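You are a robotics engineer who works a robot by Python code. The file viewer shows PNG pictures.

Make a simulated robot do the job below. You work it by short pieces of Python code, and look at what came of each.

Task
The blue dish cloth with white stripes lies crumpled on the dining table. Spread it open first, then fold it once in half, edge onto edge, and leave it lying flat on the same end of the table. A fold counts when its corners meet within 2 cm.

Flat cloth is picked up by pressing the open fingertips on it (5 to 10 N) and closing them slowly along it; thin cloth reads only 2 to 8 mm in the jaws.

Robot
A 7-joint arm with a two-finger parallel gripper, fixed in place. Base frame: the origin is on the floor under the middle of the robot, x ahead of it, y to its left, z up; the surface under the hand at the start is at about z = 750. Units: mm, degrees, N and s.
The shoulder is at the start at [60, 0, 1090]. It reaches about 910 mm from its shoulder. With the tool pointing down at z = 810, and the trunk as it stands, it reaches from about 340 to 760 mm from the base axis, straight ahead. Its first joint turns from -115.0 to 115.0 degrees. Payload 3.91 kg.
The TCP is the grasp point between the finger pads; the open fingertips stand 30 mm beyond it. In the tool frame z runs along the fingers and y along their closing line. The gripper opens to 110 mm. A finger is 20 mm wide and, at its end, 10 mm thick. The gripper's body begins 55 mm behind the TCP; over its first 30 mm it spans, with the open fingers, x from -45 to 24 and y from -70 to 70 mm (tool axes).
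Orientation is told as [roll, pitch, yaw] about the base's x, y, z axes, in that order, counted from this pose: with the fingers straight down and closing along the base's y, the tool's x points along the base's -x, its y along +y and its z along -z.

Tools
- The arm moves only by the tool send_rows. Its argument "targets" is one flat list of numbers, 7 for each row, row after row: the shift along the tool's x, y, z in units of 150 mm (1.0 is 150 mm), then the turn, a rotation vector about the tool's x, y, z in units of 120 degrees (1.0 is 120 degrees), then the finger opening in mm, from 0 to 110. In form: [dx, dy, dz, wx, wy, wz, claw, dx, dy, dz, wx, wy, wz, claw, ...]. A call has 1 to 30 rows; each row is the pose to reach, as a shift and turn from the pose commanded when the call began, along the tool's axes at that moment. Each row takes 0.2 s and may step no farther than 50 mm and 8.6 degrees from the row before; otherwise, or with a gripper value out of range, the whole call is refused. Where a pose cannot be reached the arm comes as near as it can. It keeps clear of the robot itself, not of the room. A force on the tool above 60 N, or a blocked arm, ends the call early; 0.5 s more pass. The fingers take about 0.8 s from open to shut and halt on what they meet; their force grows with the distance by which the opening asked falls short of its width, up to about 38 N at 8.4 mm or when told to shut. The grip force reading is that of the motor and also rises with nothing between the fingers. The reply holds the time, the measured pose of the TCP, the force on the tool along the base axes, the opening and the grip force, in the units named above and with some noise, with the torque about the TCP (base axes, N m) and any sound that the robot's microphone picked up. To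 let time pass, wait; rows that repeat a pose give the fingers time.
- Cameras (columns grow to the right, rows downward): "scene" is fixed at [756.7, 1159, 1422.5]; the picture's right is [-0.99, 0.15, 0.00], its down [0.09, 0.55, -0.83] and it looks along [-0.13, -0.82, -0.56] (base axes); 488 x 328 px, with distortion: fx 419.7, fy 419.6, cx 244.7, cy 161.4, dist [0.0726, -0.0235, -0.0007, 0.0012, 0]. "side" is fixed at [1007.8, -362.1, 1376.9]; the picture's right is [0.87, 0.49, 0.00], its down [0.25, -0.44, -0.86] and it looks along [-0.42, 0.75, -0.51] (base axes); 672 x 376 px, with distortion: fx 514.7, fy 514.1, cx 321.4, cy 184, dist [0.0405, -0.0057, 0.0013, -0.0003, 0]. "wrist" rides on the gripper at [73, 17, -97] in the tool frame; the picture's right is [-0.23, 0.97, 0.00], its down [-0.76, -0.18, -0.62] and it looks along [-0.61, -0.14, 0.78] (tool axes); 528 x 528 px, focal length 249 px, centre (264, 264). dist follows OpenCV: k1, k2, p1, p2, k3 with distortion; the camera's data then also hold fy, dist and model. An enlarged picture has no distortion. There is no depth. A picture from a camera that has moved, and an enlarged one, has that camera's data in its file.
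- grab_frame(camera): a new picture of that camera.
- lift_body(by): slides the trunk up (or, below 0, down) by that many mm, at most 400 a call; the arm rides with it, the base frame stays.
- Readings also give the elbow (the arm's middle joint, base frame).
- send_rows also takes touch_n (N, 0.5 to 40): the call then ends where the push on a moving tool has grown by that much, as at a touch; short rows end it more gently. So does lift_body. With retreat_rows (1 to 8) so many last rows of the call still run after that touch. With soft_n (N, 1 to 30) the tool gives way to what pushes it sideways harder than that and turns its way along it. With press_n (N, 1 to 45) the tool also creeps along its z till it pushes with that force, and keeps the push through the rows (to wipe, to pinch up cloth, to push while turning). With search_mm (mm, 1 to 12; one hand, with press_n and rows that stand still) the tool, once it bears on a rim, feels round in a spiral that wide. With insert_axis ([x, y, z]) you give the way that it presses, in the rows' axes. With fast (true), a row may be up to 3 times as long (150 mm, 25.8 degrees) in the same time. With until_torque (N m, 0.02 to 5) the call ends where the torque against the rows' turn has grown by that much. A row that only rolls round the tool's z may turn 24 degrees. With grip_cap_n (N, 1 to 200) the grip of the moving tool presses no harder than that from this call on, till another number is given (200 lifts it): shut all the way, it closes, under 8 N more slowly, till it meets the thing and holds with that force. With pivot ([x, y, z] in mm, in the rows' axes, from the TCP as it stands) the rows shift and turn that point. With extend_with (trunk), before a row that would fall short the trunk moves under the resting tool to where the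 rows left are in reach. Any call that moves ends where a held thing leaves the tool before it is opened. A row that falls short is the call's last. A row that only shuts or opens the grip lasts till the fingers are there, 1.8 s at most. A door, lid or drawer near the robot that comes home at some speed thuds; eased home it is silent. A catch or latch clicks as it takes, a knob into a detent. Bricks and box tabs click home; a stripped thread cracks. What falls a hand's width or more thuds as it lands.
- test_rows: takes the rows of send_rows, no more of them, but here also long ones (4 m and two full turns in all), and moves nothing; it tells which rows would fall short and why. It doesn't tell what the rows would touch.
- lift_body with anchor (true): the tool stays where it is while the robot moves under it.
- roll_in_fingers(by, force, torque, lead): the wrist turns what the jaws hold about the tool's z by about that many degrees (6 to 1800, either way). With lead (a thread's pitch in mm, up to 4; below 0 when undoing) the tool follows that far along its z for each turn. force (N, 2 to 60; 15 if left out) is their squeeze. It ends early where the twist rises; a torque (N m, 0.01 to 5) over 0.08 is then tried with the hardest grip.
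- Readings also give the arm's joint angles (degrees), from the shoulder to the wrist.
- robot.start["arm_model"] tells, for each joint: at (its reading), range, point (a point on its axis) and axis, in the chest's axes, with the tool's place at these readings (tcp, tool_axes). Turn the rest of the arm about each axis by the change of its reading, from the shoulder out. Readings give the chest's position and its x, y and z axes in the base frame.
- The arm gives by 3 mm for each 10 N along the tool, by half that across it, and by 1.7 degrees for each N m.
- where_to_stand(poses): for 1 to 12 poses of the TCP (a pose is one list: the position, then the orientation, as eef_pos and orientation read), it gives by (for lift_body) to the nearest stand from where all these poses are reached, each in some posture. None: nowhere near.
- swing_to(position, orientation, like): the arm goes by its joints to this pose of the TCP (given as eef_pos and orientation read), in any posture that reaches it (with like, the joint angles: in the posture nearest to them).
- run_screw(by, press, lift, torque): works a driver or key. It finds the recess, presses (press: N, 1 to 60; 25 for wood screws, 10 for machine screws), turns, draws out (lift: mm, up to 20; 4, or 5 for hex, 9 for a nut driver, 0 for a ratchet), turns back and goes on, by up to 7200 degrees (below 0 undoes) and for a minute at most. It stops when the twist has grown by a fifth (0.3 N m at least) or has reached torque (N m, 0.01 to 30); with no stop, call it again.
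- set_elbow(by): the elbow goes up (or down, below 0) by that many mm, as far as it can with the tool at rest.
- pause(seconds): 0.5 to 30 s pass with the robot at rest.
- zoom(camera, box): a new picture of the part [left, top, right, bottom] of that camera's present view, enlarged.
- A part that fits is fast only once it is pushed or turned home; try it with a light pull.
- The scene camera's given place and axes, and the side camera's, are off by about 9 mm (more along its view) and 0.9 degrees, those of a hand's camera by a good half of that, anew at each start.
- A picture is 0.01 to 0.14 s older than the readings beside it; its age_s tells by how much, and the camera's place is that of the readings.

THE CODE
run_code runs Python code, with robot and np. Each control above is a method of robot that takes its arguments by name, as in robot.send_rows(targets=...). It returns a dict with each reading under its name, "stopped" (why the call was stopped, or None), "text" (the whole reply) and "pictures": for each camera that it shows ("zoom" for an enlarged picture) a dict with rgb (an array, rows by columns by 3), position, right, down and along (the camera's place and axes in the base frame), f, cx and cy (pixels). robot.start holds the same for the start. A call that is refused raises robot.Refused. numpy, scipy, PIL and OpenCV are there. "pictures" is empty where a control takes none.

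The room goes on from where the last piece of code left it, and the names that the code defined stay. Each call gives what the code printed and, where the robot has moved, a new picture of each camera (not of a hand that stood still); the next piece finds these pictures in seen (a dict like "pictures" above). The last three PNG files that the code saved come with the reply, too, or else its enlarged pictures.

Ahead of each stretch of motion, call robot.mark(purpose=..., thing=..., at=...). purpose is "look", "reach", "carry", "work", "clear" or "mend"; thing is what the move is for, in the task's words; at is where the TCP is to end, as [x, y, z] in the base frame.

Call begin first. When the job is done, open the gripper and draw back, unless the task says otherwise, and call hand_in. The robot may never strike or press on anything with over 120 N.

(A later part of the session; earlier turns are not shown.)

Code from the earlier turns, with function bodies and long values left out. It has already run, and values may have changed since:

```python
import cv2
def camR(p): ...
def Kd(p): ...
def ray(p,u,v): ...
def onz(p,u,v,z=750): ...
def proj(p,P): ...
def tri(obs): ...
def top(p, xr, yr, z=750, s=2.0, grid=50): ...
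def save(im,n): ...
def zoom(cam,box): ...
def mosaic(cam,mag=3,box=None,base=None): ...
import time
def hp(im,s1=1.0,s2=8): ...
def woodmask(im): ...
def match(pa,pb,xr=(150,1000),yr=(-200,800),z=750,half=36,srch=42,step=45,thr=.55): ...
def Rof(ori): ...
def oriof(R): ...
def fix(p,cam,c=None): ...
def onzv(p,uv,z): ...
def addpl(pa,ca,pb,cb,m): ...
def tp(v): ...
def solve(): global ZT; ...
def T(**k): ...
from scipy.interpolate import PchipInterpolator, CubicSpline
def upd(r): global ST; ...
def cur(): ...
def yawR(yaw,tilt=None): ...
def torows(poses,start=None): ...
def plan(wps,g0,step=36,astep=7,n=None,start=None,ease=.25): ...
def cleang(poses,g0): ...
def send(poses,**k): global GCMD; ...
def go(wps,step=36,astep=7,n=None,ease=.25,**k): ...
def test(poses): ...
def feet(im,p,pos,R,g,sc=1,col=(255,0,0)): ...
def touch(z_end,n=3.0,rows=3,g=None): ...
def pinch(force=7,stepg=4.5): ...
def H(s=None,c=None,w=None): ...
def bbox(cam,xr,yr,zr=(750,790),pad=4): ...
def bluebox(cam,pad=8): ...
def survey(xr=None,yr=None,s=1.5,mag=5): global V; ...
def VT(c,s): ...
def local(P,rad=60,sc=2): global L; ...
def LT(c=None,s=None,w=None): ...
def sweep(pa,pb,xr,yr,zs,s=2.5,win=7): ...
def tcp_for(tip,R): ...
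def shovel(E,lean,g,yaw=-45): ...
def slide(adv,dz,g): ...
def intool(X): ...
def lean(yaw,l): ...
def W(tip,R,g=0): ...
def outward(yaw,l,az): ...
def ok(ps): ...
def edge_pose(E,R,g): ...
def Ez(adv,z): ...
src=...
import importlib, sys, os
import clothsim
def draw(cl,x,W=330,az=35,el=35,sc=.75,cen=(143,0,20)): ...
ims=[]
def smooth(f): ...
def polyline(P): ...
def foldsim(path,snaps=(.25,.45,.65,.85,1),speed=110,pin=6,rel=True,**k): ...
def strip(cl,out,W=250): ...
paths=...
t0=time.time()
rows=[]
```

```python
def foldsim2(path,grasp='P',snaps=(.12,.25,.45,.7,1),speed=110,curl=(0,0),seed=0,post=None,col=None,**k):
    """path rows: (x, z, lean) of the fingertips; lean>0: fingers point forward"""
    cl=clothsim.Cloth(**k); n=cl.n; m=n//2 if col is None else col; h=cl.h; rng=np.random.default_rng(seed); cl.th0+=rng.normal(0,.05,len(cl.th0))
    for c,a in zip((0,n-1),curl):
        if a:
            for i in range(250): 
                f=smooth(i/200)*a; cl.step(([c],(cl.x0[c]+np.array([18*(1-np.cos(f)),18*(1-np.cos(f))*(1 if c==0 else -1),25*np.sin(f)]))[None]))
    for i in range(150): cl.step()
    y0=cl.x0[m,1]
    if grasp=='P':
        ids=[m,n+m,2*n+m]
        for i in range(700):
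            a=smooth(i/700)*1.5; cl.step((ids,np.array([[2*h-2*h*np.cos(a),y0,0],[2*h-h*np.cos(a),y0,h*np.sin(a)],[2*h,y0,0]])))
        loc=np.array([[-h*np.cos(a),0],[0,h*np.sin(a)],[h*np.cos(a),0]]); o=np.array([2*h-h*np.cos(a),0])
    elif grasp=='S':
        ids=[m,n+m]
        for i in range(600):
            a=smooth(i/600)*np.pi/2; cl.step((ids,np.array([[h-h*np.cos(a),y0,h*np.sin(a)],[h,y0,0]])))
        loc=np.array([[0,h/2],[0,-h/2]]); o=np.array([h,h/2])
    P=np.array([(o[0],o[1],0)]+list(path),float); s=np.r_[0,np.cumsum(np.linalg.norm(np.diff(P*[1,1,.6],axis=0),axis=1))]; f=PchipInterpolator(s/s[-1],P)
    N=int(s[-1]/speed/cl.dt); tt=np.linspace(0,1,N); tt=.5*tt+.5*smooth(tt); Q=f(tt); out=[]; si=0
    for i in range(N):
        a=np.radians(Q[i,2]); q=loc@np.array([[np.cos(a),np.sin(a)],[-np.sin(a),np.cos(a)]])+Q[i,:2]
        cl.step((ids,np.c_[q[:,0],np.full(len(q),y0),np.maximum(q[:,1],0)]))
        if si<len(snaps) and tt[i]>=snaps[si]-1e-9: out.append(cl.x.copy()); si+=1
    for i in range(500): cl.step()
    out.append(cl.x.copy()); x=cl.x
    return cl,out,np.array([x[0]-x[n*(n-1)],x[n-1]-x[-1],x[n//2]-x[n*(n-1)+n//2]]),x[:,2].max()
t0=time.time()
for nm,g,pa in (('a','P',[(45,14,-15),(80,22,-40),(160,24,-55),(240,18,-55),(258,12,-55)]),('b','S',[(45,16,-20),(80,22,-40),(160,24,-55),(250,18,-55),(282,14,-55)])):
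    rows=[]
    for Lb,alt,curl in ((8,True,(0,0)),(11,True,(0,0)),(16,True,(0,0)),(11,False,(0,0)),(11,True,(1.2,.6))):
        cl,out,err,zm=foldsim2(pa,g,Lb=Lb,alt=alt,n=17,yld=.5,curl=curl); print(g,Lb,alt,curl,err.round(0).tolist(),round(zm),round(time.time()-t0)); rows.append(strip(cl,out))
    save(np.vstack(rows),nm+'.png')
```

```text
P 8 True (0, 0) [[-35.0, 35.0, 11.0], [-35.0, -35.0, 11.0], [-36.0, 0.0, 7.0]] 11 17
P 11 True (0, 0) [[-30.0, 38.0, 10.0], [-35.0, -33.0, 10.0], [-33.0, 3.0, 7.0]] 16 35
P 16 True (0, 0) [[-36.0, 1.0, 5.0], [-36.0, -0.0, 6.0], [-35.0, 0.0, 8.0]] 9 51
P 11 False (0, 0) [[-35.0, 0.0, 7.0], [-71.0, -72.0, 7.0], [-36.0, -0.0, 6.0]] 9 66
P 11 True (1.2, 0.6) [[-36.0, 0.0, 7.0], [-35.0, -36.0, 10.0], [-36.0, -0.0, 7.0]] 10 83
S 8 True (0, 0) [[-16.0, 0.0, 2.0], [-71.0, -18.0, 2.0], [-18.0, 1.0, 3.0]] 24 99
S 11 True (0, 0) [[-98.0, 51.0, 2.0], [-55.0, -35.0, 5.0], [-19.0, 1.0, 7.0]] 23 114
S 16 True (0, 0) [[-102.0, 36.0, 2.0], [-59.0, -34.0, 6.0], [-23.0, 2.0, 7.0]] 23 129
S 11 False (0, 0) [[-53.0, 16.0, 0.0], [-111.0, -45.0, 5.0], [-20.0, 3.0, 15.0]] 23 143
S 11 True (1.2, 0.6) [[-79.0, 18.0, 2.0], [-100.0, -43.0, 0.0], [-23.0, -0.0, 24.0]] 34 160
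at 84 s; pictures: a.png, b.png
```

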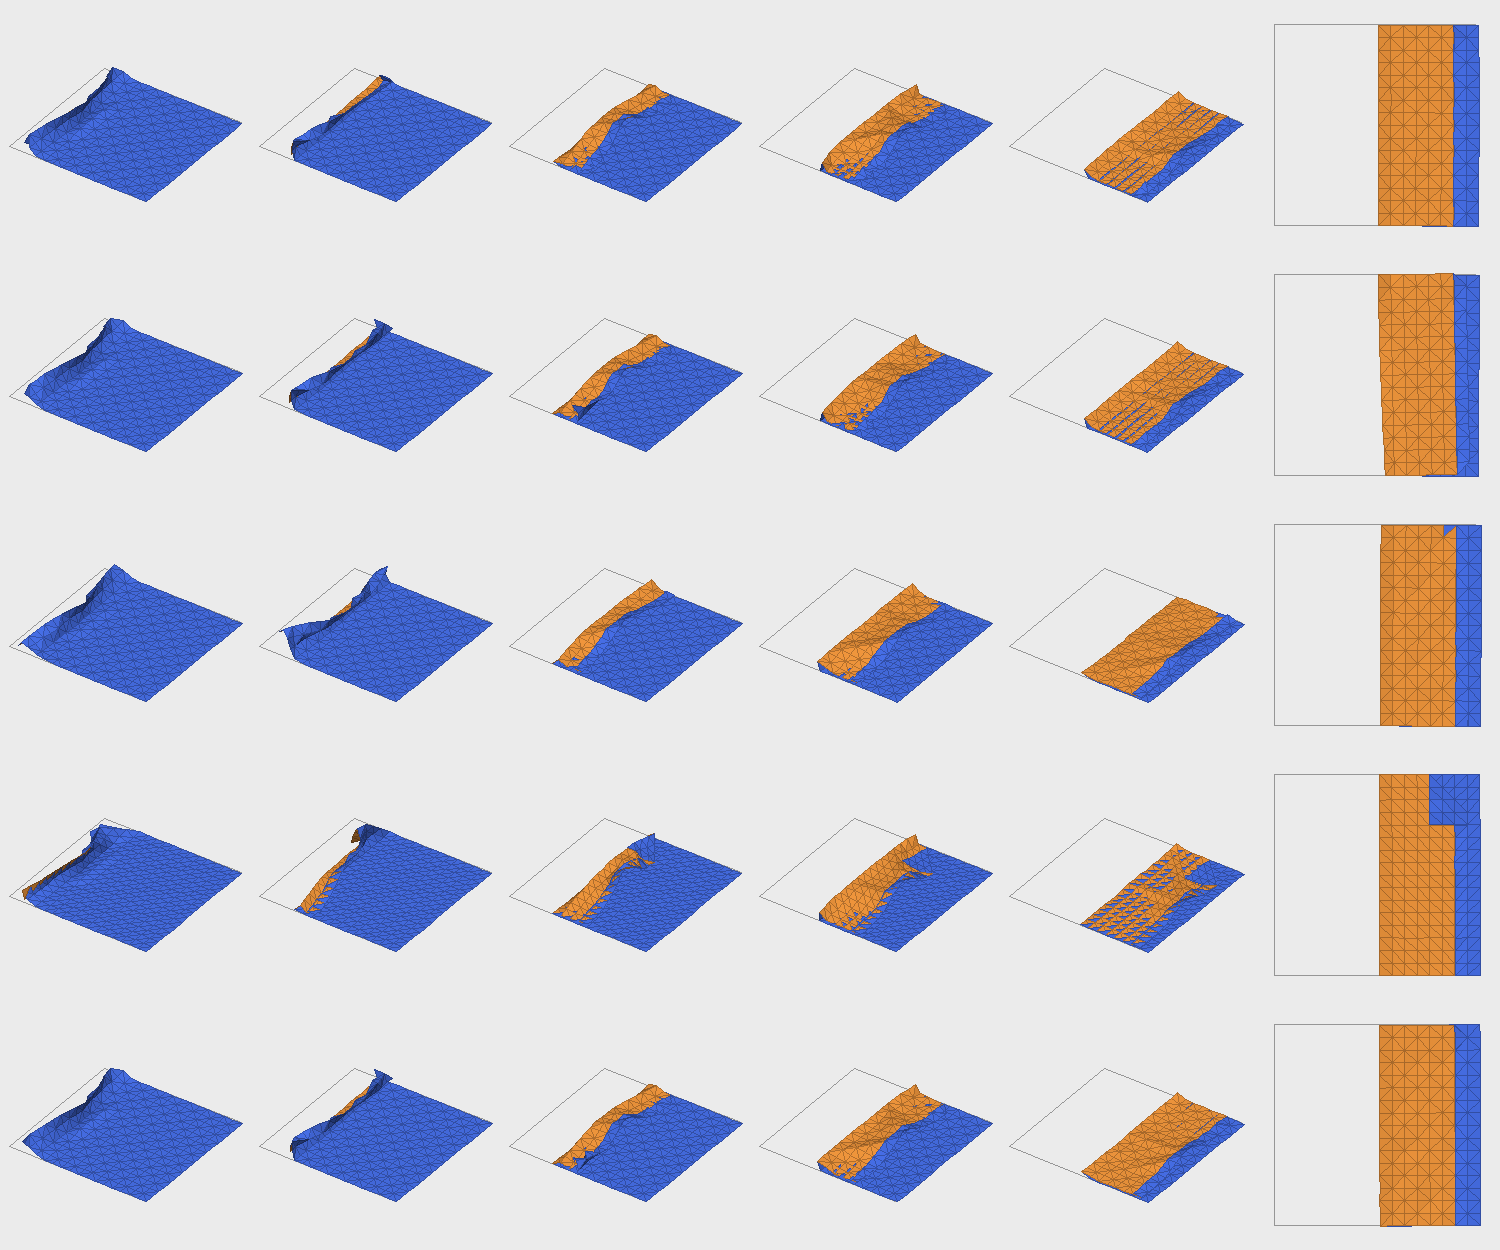

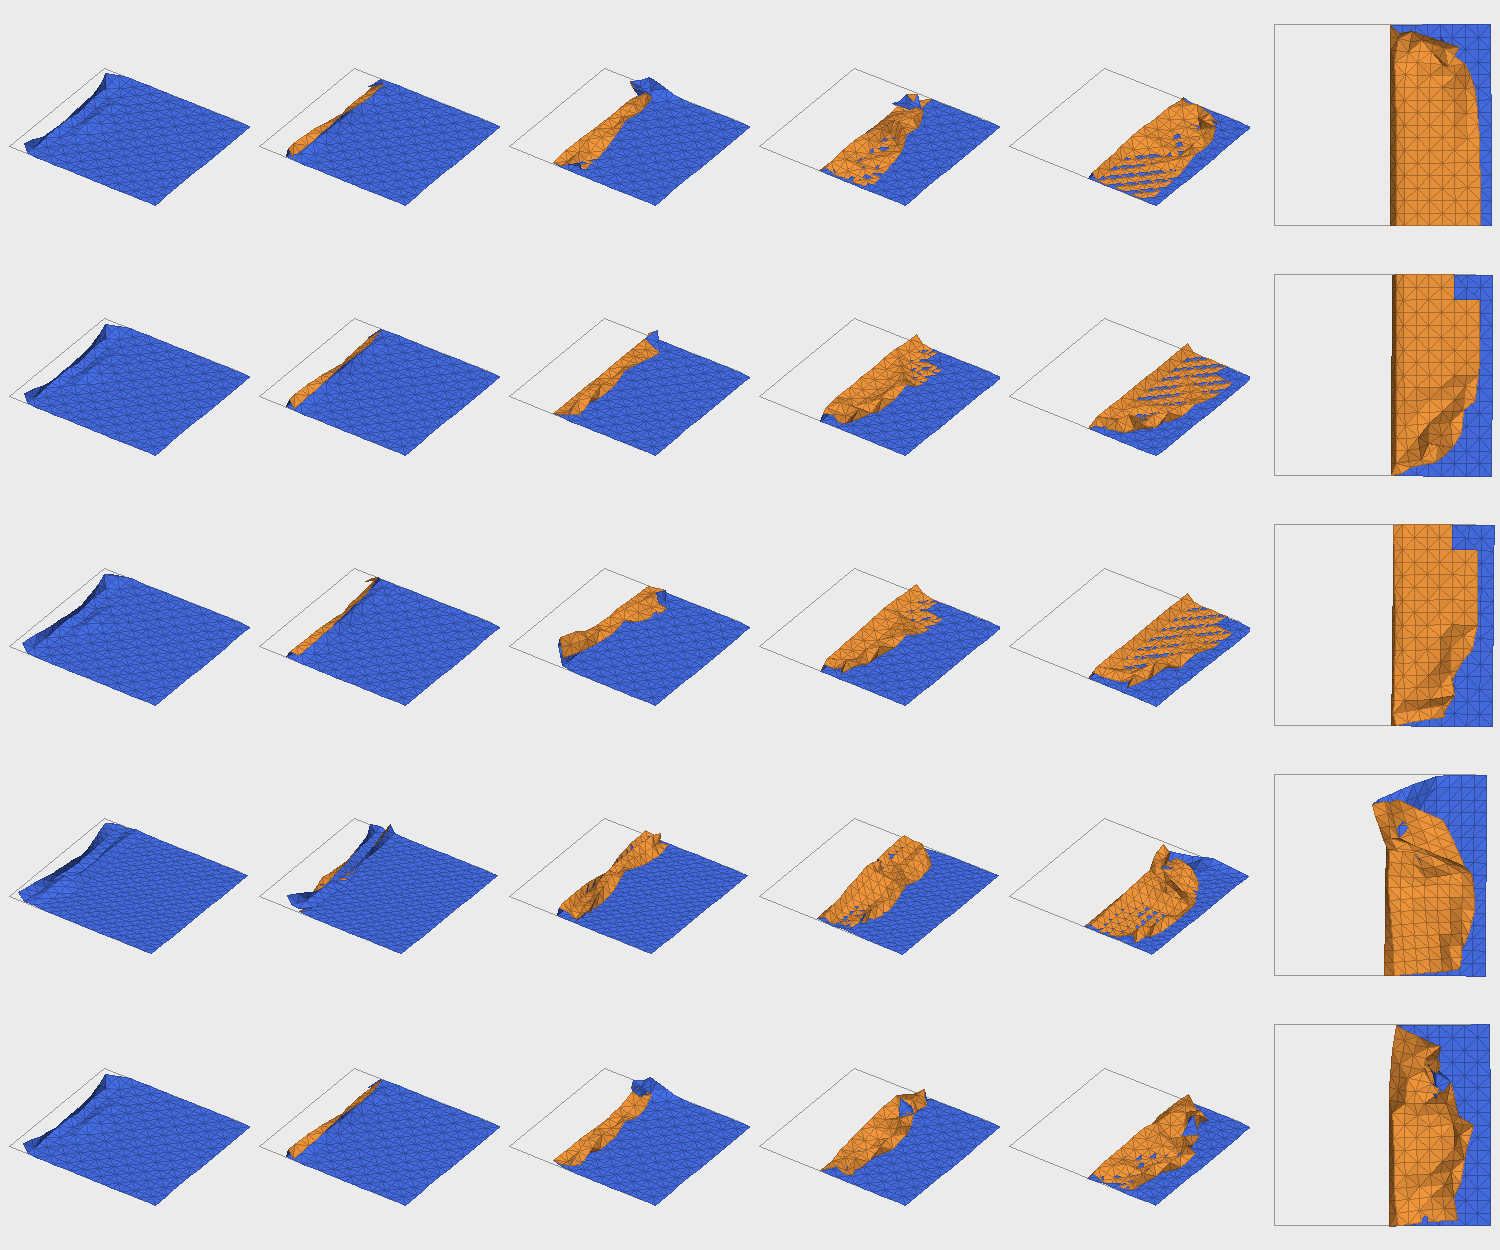

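```python
t0=time.time()
for nm,g,pa in (('a','P',[(45,14,-15),(80,22,-40),(160,24,-55),(240,18,-55),(260,12,-55)]),('b','S',[(40,18,-35),(75,24,-55),(160,26,-55),(250,20,-55),(282,14,-55)])):
    rows=[]
    for Lb,alt,curl in ((7,True,(0,0)),(10,True,(0,0)),(14,True,(0,0)),(10,False,(0,0)),(14,False,(0,0))):
        cl,out,err,zm=foldsim2(pa,g,Lb=Lb,alt=alt,n=17,yld=2.0,curl=curl); print(g,Lb,alt,curl,err.round(0).tolist(),round(zm),round(time.time()-t0)); rows.append(strip(cl,out))
    save(np.vstack(rows),nm+'.png')
```

```text
P 7 True (0, 0) [[-34.0, 35.0, 12.0], [-94.0, -42.0, 5.0], [-36.0, -0.0, 6.0]] 26 15
P 10 True (0, 0) [[-35.0, 1.0, 8.0], [-36.0, -0.0, 5.0], [-36.0, 0.0, 7.0]] 10 31
P 14 True (0, 0) [[-37.0, -1.0, 5.0], [-36.0, -1.0, 7.0], [-36.0, -1.0, 7.0]] 7 47
P 10 False (0, 0) [[-19.0, 7.0, 5.0], [-37.0, -29.0, 2.0], [-29.0, 3.0, 5.0]] 33 63
P 14 False (0, 0) [[-38.0, -1.0, 5.0], [-68.0, -48.0, 5.0], [-36.0, -1.0, 7.0]] 18 77
S 7 True (0, 0) [[0.0, 1.0, 2.0], [-133.0, -90.0, 9.0], [-6.0, -1.0, 18.0]] 27 94
S 10 True (0, 0) [[0.0, 2.0, 2.0], [-47.0, -53.0, 0.0], [-3.0, 2.0, 5.0]] 22 111
S 14 True (0, 0) [[-1.0, 0.0, 2.0], [-2.0, -0.0, 2.0], [-2.0, 0.0, 2.0]] 7 127
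S 10 False (0, 0) [[-7.0, -1.0, -2.0], [-59.0, -39.0, 2.0], [-7.0, -0.0, 4.0]] 17 143
S 14 False (0, 0) [[-4.0, -2.0, 1.0], [-0.0, -1.0, 2.0], [-2.0, -2.0, 2.0]] 9 159
at 84 s; pictures: a.png, b.png
```

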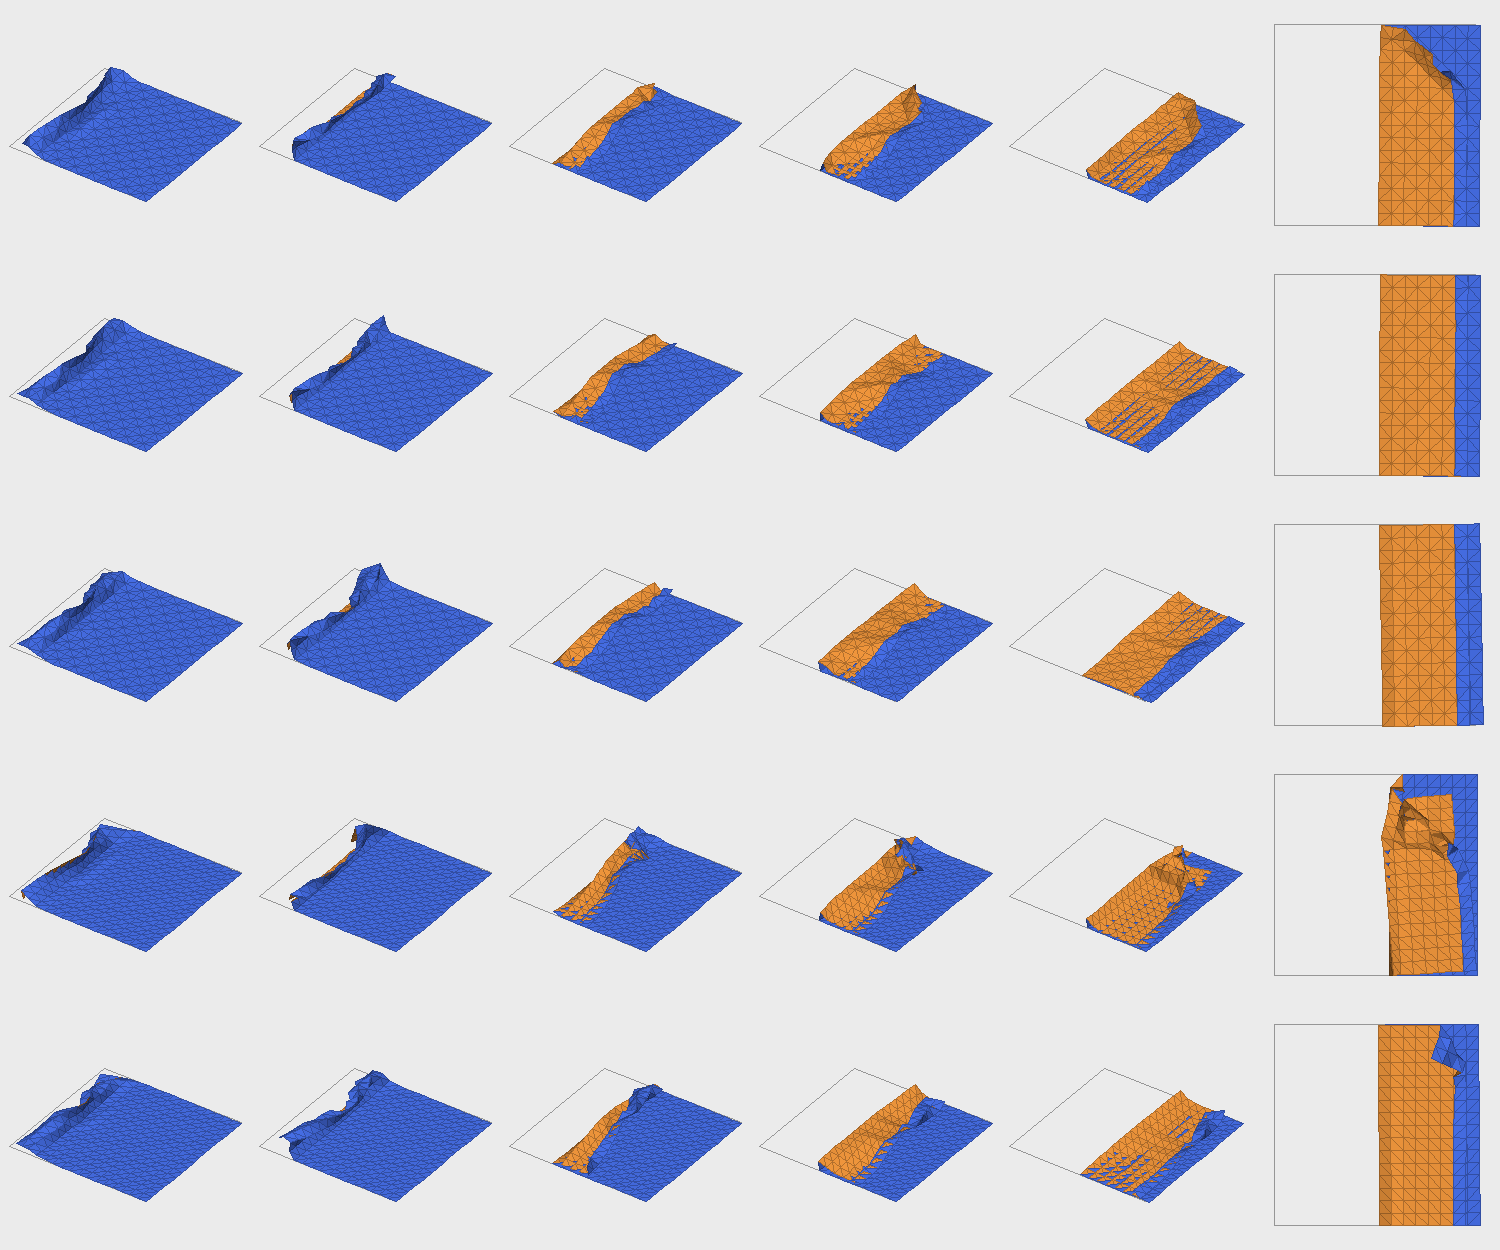

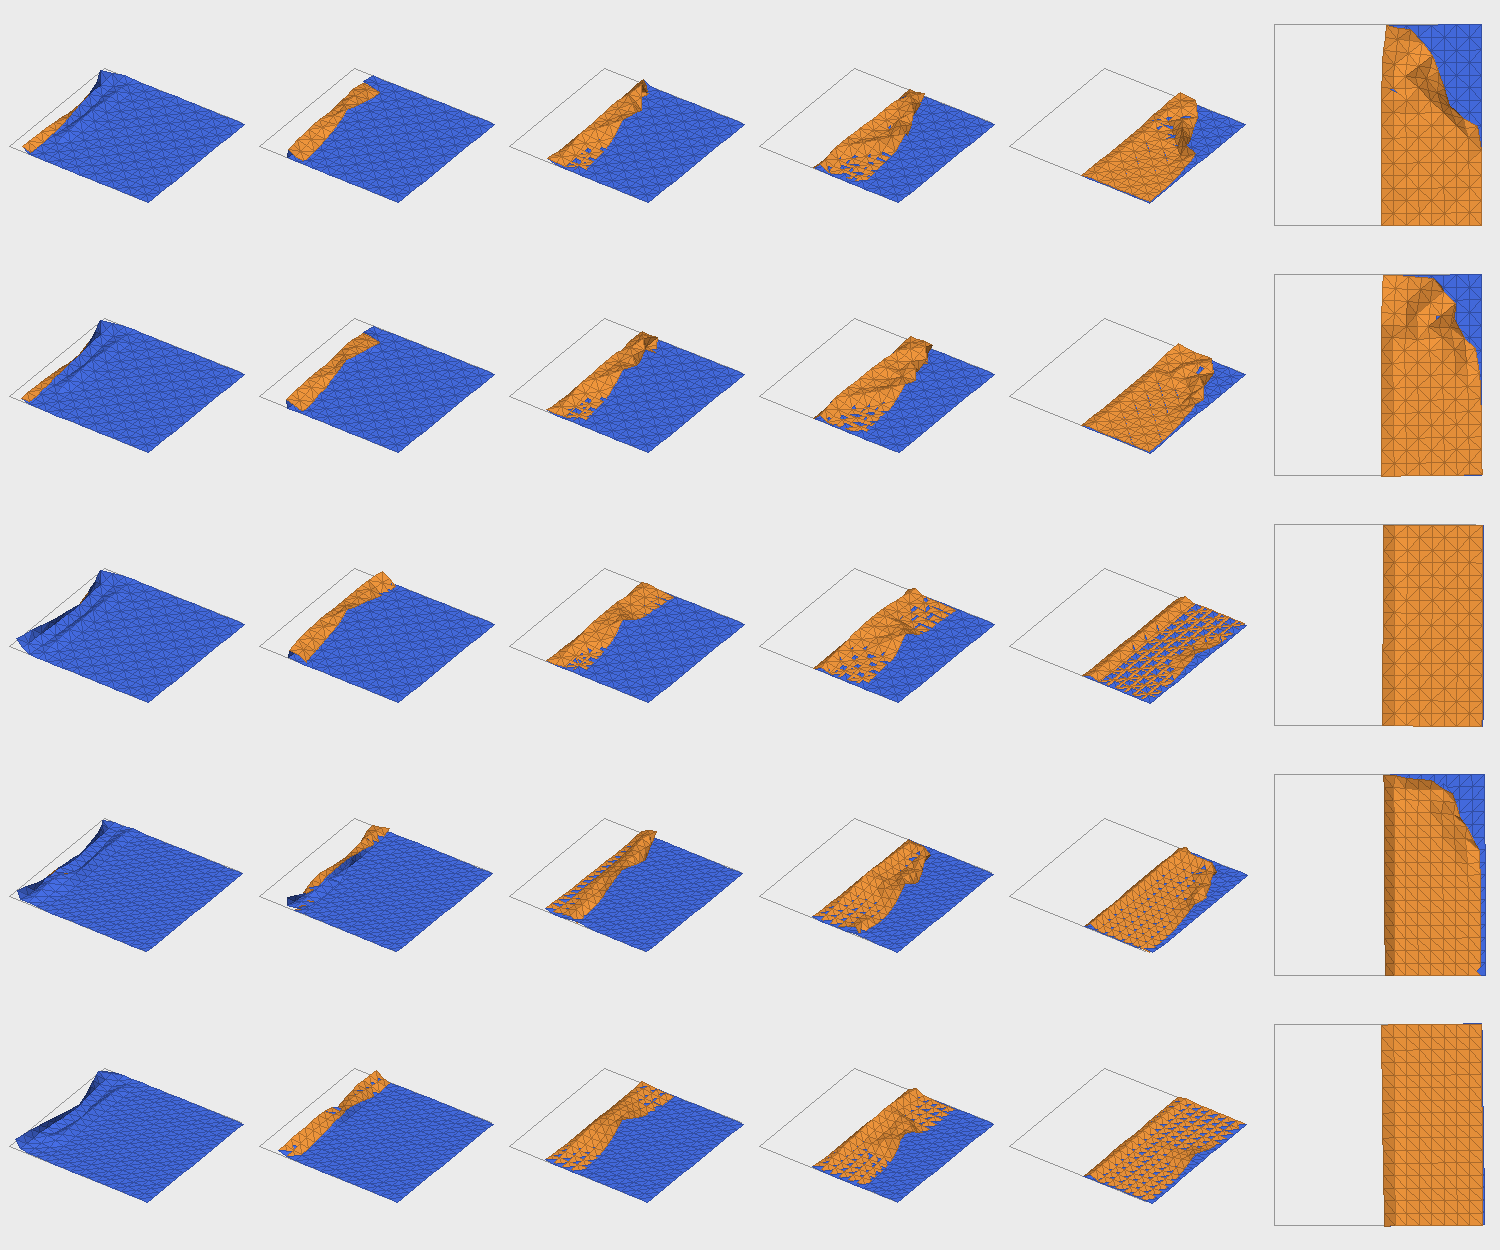

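```python
def foldsim3(path,snaps=(.12,.25,.45,.7,1),speed=110,seed=0,amax=1.5,**k):
    cl=clothsim.Cloth(**k); n=cl.n; m=n//2; h=cl.h; rng=np.random.default_rng(seed); cl.th0+=rng.normal(0,.05,len(cl.th0))
    ids=[m-1,m,m+1]
    for i in range(900):
        a=smooth(i/900)*amax; cl.step((ids,np.array([[0,-h*np.cos(a),0],[0,0,h*np.sin(a)],[0,h*np.cos(a),0]])))
    ys=np.array([-1,0,1])*h*np.cos(a); loc=np.array([[0,0],[0,h*np.sin(a)],[0,0]])
    P=np.array([(0,0,0)]+list(path),float); s=np.r_[0,np.cumsum(np.linalg.norm(np.diff(P*[1,1,.6],axis=0),axis=1))]; f=PchipInterpolator(s/s[-1],P)
    N=int(s[-1]/speed/cl.dt); tt=np.linspace(0,1,N); tt=.5*tt+.5*smooth(tt); Q=f(tt); out=[]; si=0
    for i in range(N):
        a=np.radians(Q[i,2]); q=loc@np.array([[np.cos(a),np.sin(a)],[-np.sin(a),np.cos(a)]])+Q[i,:2]
        cl.step((ids,np.c_[q[:,0],ys,np.maximum(q[:,1],0)]))
        if si<len(snaps) and tt[i]>=snaps[si]-1e-9: out.append(cl.x.copy()); si+=1
    for i in range(600): cl.step()
    out.append(cl.x.copy()); x=cl.x
    return cl,out,np.array([x[0]-x[n*(n-1)],x[n-1]-x[-1],x[n//2]-x[n*(n-1)+n//2]]),x[:,2].max()
MODELS=((7,True),(10,True),(14,True),(10,False),(14,False))
t0=time.time(); rows=[]
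for Lb,alt in MODELS:
    cl,out,err,zm=foldsim3([(15,22,-20),(60,36,-45),(160,36,-55),(250,28,-55),(282,18,-55)],Lb=Lb,alt=alt,n=17,yld=2.0,muc=.15); print('Q',Lb,alt,err.round(0).tolist(),round(zm),round(time.time()-t0)); rows.append(strip(cl,out))
save(np.vstack(rows),'a.png'); rows=[]
for Lb,alt in MODELS:
    cl,out,err,zm=foldsim2([(40,18,-35),(75,24,-55),(160,26,-55),(250,20,-55),(282,14,-55)],'S',col=0,Lb=Lb,alt=alt,n=17,yld=2.0,muc=.15); print('corner',Lb,alt,err.round(0).tolist(),round(zm),round(time.time()-t0)); rows.append(strip(cl,out))
save(np.vstack(rows),'b.png'); rows=[]
for Lb,alt in MODELS:
    cl,out,err,zm=foldsim2([(40,18,-20),(75,22,-20),(160,22,0),(250,20,10),(282,14,12)],'S',Lb=Lb,alt=alt,n=17,yld=2.0,muc=.15); print('ski',Lb,alt,err.round(0).tolist(),round(zm),round(time.time()-t0)); rows.append(strip(cl,out))
save(np.vstack(rows),'c.png')
```

```text
Q 7 True [[-44.0, 87.0, 2.0], [-83.0, -106.0, 14.0], [10.0, 23.0, 20.0]] 36 19
Q 10 True [[37.0, 72.0, 0.0], [-49.0, -72.0, 2.0], [-7.0, 3.0, 12.0]] 35 38
Q 14 True [[-80.0, 83.0, 26.0], [-49.0, -97.0, 2.0], [-1.0, 7.0, -3.0]] 37 58
Q 10 False [[-4.0, 23.0, 5.0], [-127.0, -80.0, 9.0], [-36.0, 8.0, 27.0]] 31 77
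Q 14 False [[32.0, 29.0, 0.0], [-98.0, -65.0, 2.0], [-19.0, 11.0, 34.0]] 35 96
corner 7 True [[-36.0, -6.0, 3.0], [-36.0, -7.0, 3.0], [-36.0, -6.0, 3.0]] 5 113
corner 10 True [[-36.0, -6.0, 2.0], [-64.0, -48.0, 6.0], [-36.0, -6.0, 3.0]] 6 130
corner 14 True [[-36.0, -6.0, 2.0], [-36.0, -6.0, 3.0], [-36.0, -6.0, 3.0]] 4 146
corner 10 False [[-35.0, -6.0, 36.0], [-174.0, -123.0, 2.0], [-135.0, -90.0, 15.0]] 36 161
corner 14 False [[-42.0, -14.0, 2.0], [-34.0, -12.0, 2.0], [-38.0, -13.0, 2.0]] 13 177
ski 7 True [[-0.0, 0.0, 2.0], [-36.0, -36.0, 7.0], [-0.0, -0.0, 3.0]] 7 193
ski 10 True [[-74.0, 71.0, 0.0], [0.0, -1.0, 2.0], [-2.0, -1.0, 2.0]] 7 209
ski 14 True [[-9.0, -2.0, 0.0], [-41.0, -37.0, 2.0], [-7.0, -2.0, 3.0]] 13 225
ski 10 False [[-17.0, 21.0, 0.0], [-124.0, -145.0, 10.0], [-8.0, -1.0, 27.0]] 39 240
ski 14 False [[1.0, 17.0, 4.0], [-170.0, -84.0, 17.0], [-55.0, 8.0, 20.0]] 40 255
at 84 s; pictures: a.png, b.png, c.png
```

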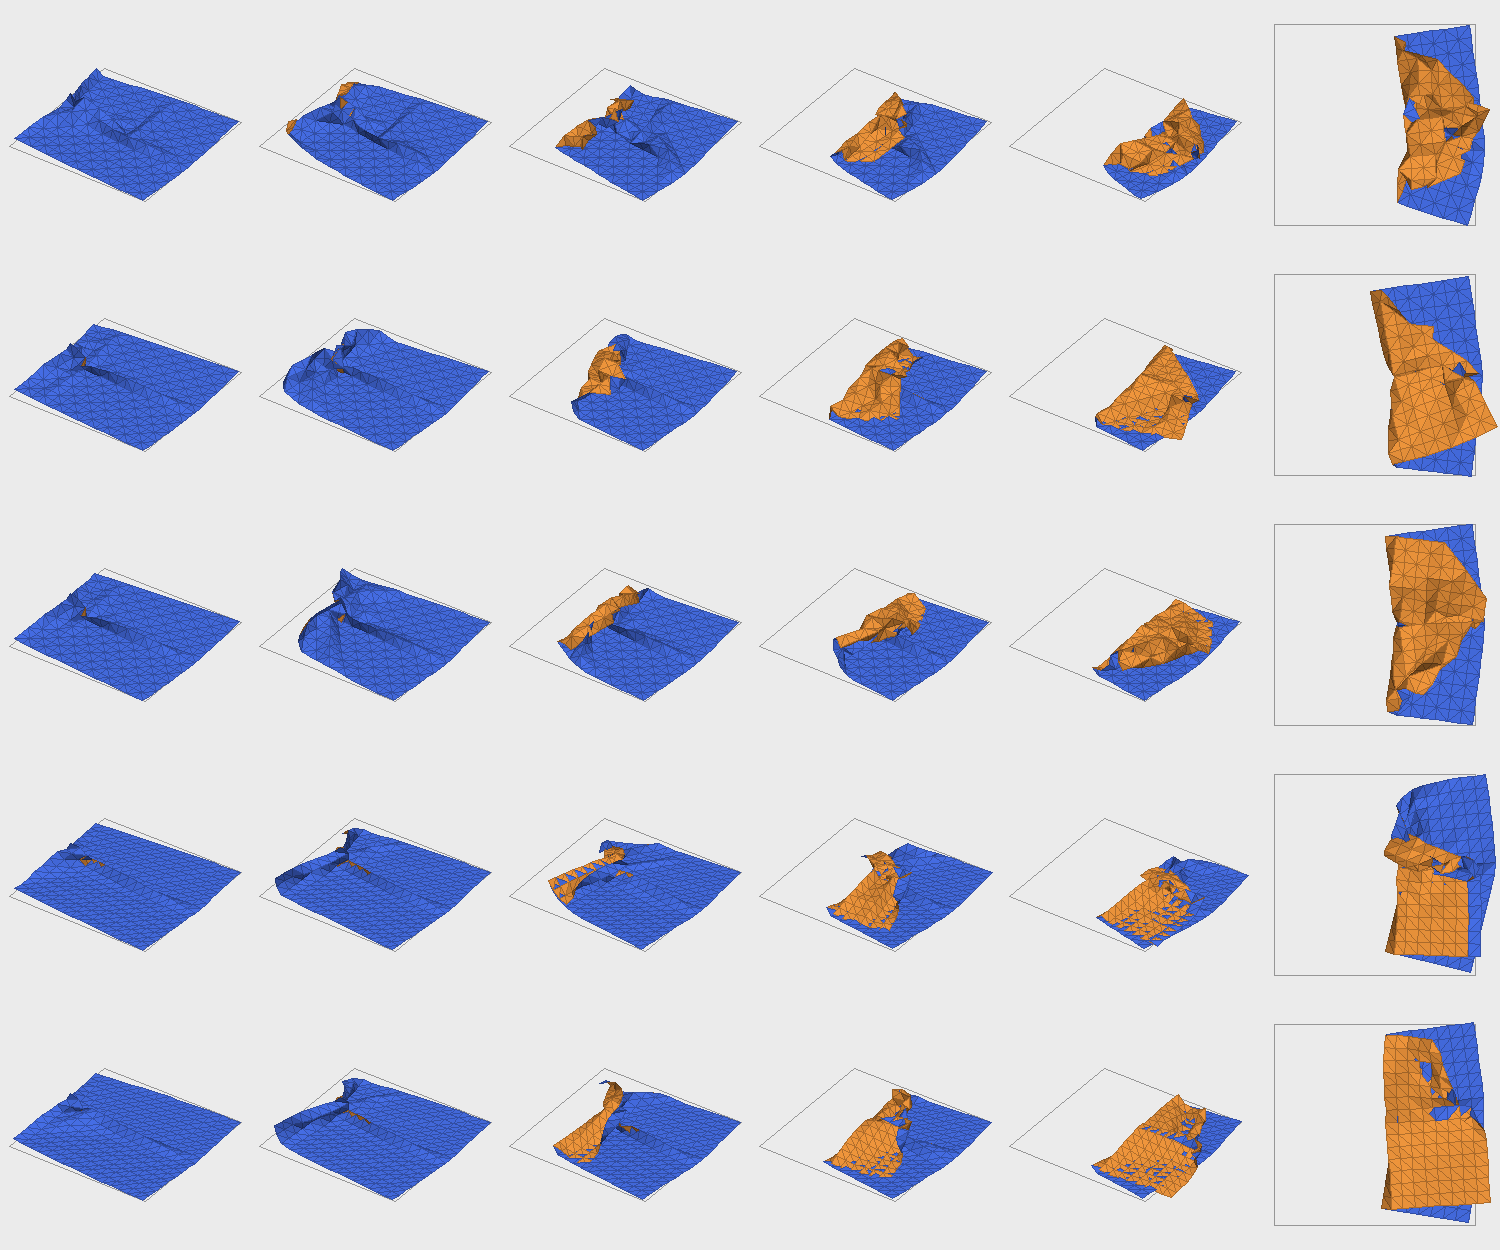

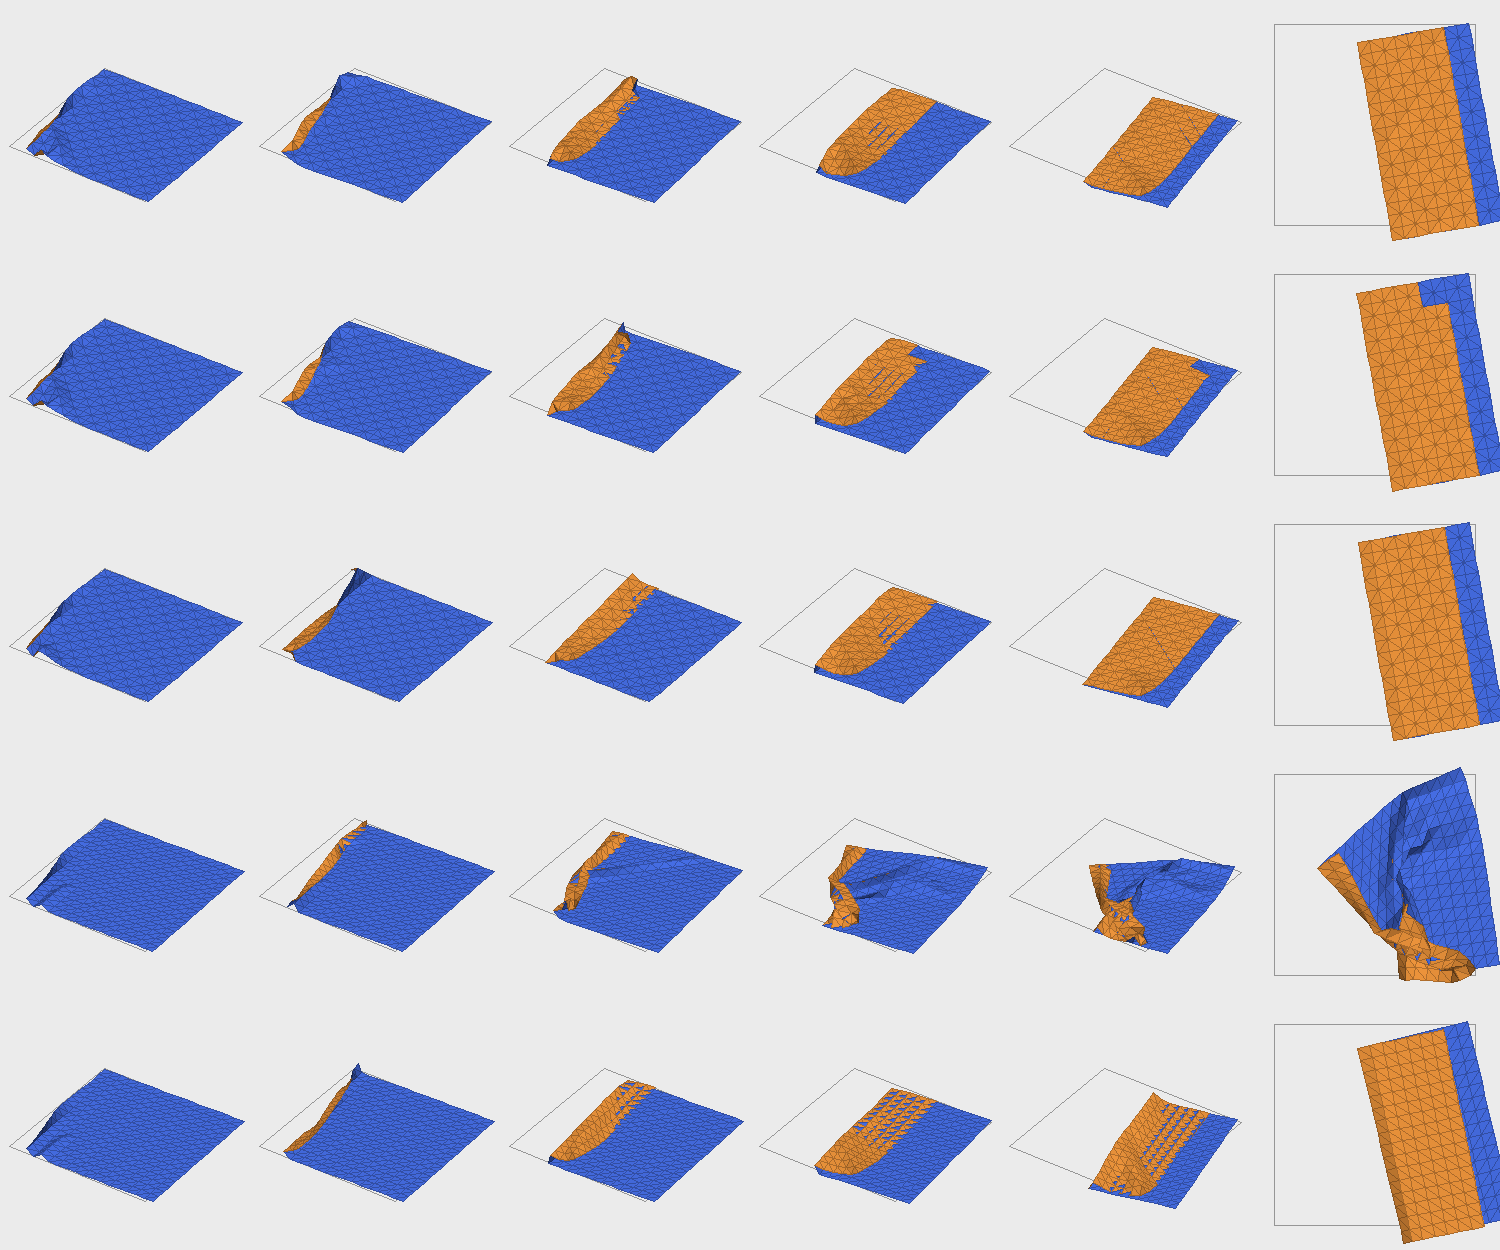

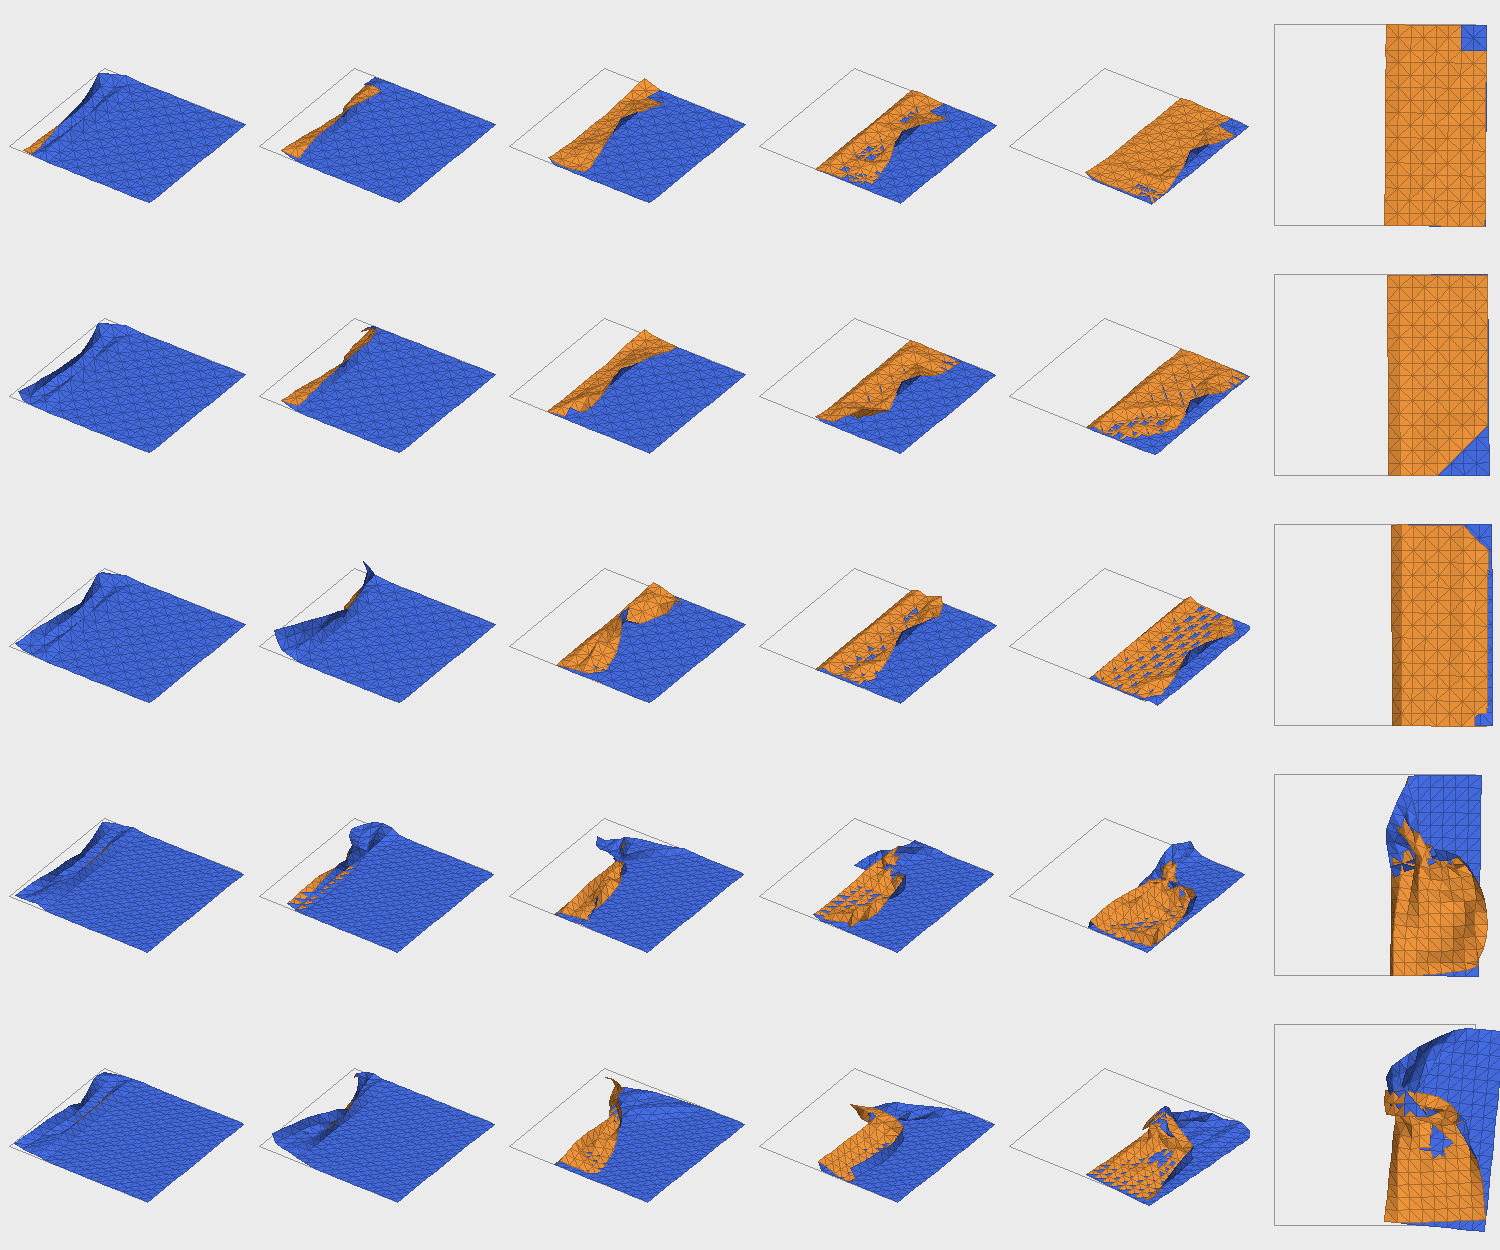

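```python
src2=src.replace("ce=p[s.T].mean(1); D=((p[:,None]-ce[None])**2).sum(2); m=(D<(.85*s.h)**2)&s.far\n            s.side[~m]=0; s.pv,s.pt=np.nonzero(m)",
"ce=p[s.T].mean(1); D=cKDTree(p).sparse_distance_matrix(cKDTree(ce),.85*s.h,output_type='ndarray'); iv,it=D['i'],D['j']; k=s.far[iv,it]; iv,it=iv[k],it[k]\n            keep=s.side[iv,it]; s.side[s.pv,s.pt]=0; s.side[iv,it]=keep; s.pv,s.pt=iv,it").replace("pen=2.5-sd*ds","pen=2.0-sd*ds")
assert src2!=src
open('clothsim.py','w').write(src2); importlib.reload(clothsim)
def runpath(path,col,snaps=(.12,.25,.45,.7,1),speed=100,seed=0,**k):
    """one held vertex; path rows (x,y,z) from where it lies"""
    cl=clothsim.Cloth(**k); n=cl.n; i0={'c':0,'m':n//2}[col] if isinstance(col,str) else int(round(col*(n-1))); rng=np.random.default_rng(seed); cl.th0+=rng.normal(0,.04,len(cl.th0))
    f,Lp=polyline(path); N=int(Lp/speed/cl.dt); tt=np.linspace(0,1,N); tt=.5*tt+.5*smooth(tt); P=f(tt); out=[]; si=0
    for i in range(N):
        cl.step(([i0],(cl.x0[i0]+P[i])[None]))
        if si<len(snaps) and tt[i]>=snaps[si]-1e-9: out.append(cl.x.copy()); si+=1
    for i in range(400): cl.step()
    out.append(cl.x.copy()); x=cl.x
    return cl,out,np.array([x[0]-x[n*(n-1)],x[n-1]-x[-1],x[n//2]-x[n*(n-1)+n//2]]),x[:,2].max()
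t0=time.time()
for nm,col in (('a','m'),('b','c')):
    rows=[]
    for Lb,alt,flip in ((8,True,False),(12,True,False),(8,False,False),(8,False,True)):
        cl,out,err,zm=runpath([(0,0,0),(6,0,12),(30,0,22),(150,0,25),(250,0,20),(287,0,10)],col,Lb=Lb,alt=alt,flip=flip,n=25,yld=1.8,muc=.2); print(col,Lb,alt,flip,err.round(0).tolist(),round(zm),round(time.time()-t0)); rows.append(strip(cl,out))
    save(np.vstack(rows),nm+'.png')
```

```text
Traceback (most recent call last):
  File "code43", line 5, in <module>
    open('clothsim.py','w').write(src2); importlib.reload(clothsim)
                                         ~~~~~~~~~~~~~~~~^^^^^^^^^^
ImportError: module clothsim not in sys.modules
at 84 s; pictures: none, as the robot has not moved
```

```python
import types
clothsim=types.SimpleNamespace(); ns={}; exec(src2,ns); clothsim.Cloth=ns['Cloth']
def runpath(path,col,snaps=(.12,.25,.45,.7,1),speed=100,seed=0,**k):
    """one held vertex; path rows (x,y,z) from where it lies"""
    cl=clothsim.Cloth(**k); n=cl.n; i0={'c':0,'m':n//2}[col] if isinstance(col,str) else int(round(col*(n-1))); rng=np.random.default_rng(seed); cl.th0+=rng.normal(0,.04,len(cl.th0))
    f,Lp=polyline(path); N=int(Lp/speed/cl.dt); tt=np.linspace(0,1,N); tt=.5*tt+.5*smooth(tt); P=f(tt); out=[]; si=0
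    for i in range(N):
        cl.step(([i0],(cl.x0[i0]+P[i])[None]))
        if si<len(snaps) and tt[i]>=snaps[si]-1e-9: out.append(cl.x.copy()); si+=1
    for i in range(400): cl.step()
    out.append(cl.x.copy()); x=cl.x
    return cl,out,np.array([x[0]-x[n*(n-1)],x[n-1]-x[-1],x[n//2]-x[n*(n-1)+n//2]]),x[:,2].max()
t0=time.time()
for nm,col in (('a','m'),('b','c')):
    rows=[]
    for Lb,alt,flip in ((8,True,False),(12,True,False),(8,False,False),(8,False,True)):
        cl,out,err,zm=runpath([(0,0,0),(6,0,12),(30,0,22),(150,0,25),(250,0,20),(287,0,10)],col,Lb=Lb,alt=alt,flip=flip,n=25,yld=1.8,muc=.2); print(col,Lb,alt,flip,err.round(0).tolist(),round(zm),round(time.time()-t0)); rows.append(strip(cl,out))
    save(np.vstack(rows),nm+'.png')
```

```text
m 8 True False [[-0.0, 0.0, 2.0], [0.0, -0.0, 2.0], [-0.0, -0.0, 2.0]] 4 17
m 12 True False [[-2.0, 0.0, 2.0], [-2.0, -0.0, 2.0], [-2.0, -0.0, 2.0]] 6 35
m 8 False False [[0.0, 2.0, -2.0], [-41.0, -23.0, 2.0], [-4.0, 3.0, 2.0]] 27 51
m 8 False True [[0.0, 0.0, 2.0], [0.0, 0.0, 2.0], [0.0, 0.0, 2.0]] 4 68
c 8 True False [[-2.0, -2.0, 1.0], [-0.0, -1.0, 2.0], [-1.0, -2.0, 2.0]] 6 86
c 12 True False [[-17.0, 1.0, 2.0], [-22.0, 1.0, 2.0], [-20.0, 1.0, 2.0]] 11 102
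c 8 False False [[-23.0, 0.0, 2.0], [-167.0, -65.0, 2.0], [-69.0, -8.0, 2.0]] 29 117
c 8 False True [[0.0, 3.0, 2.0], [-113.0, -25.0, 5.0], [-52.0, -11.0, 2.0]] 16 129
at 84 s; pictures: a.png, b.png
```

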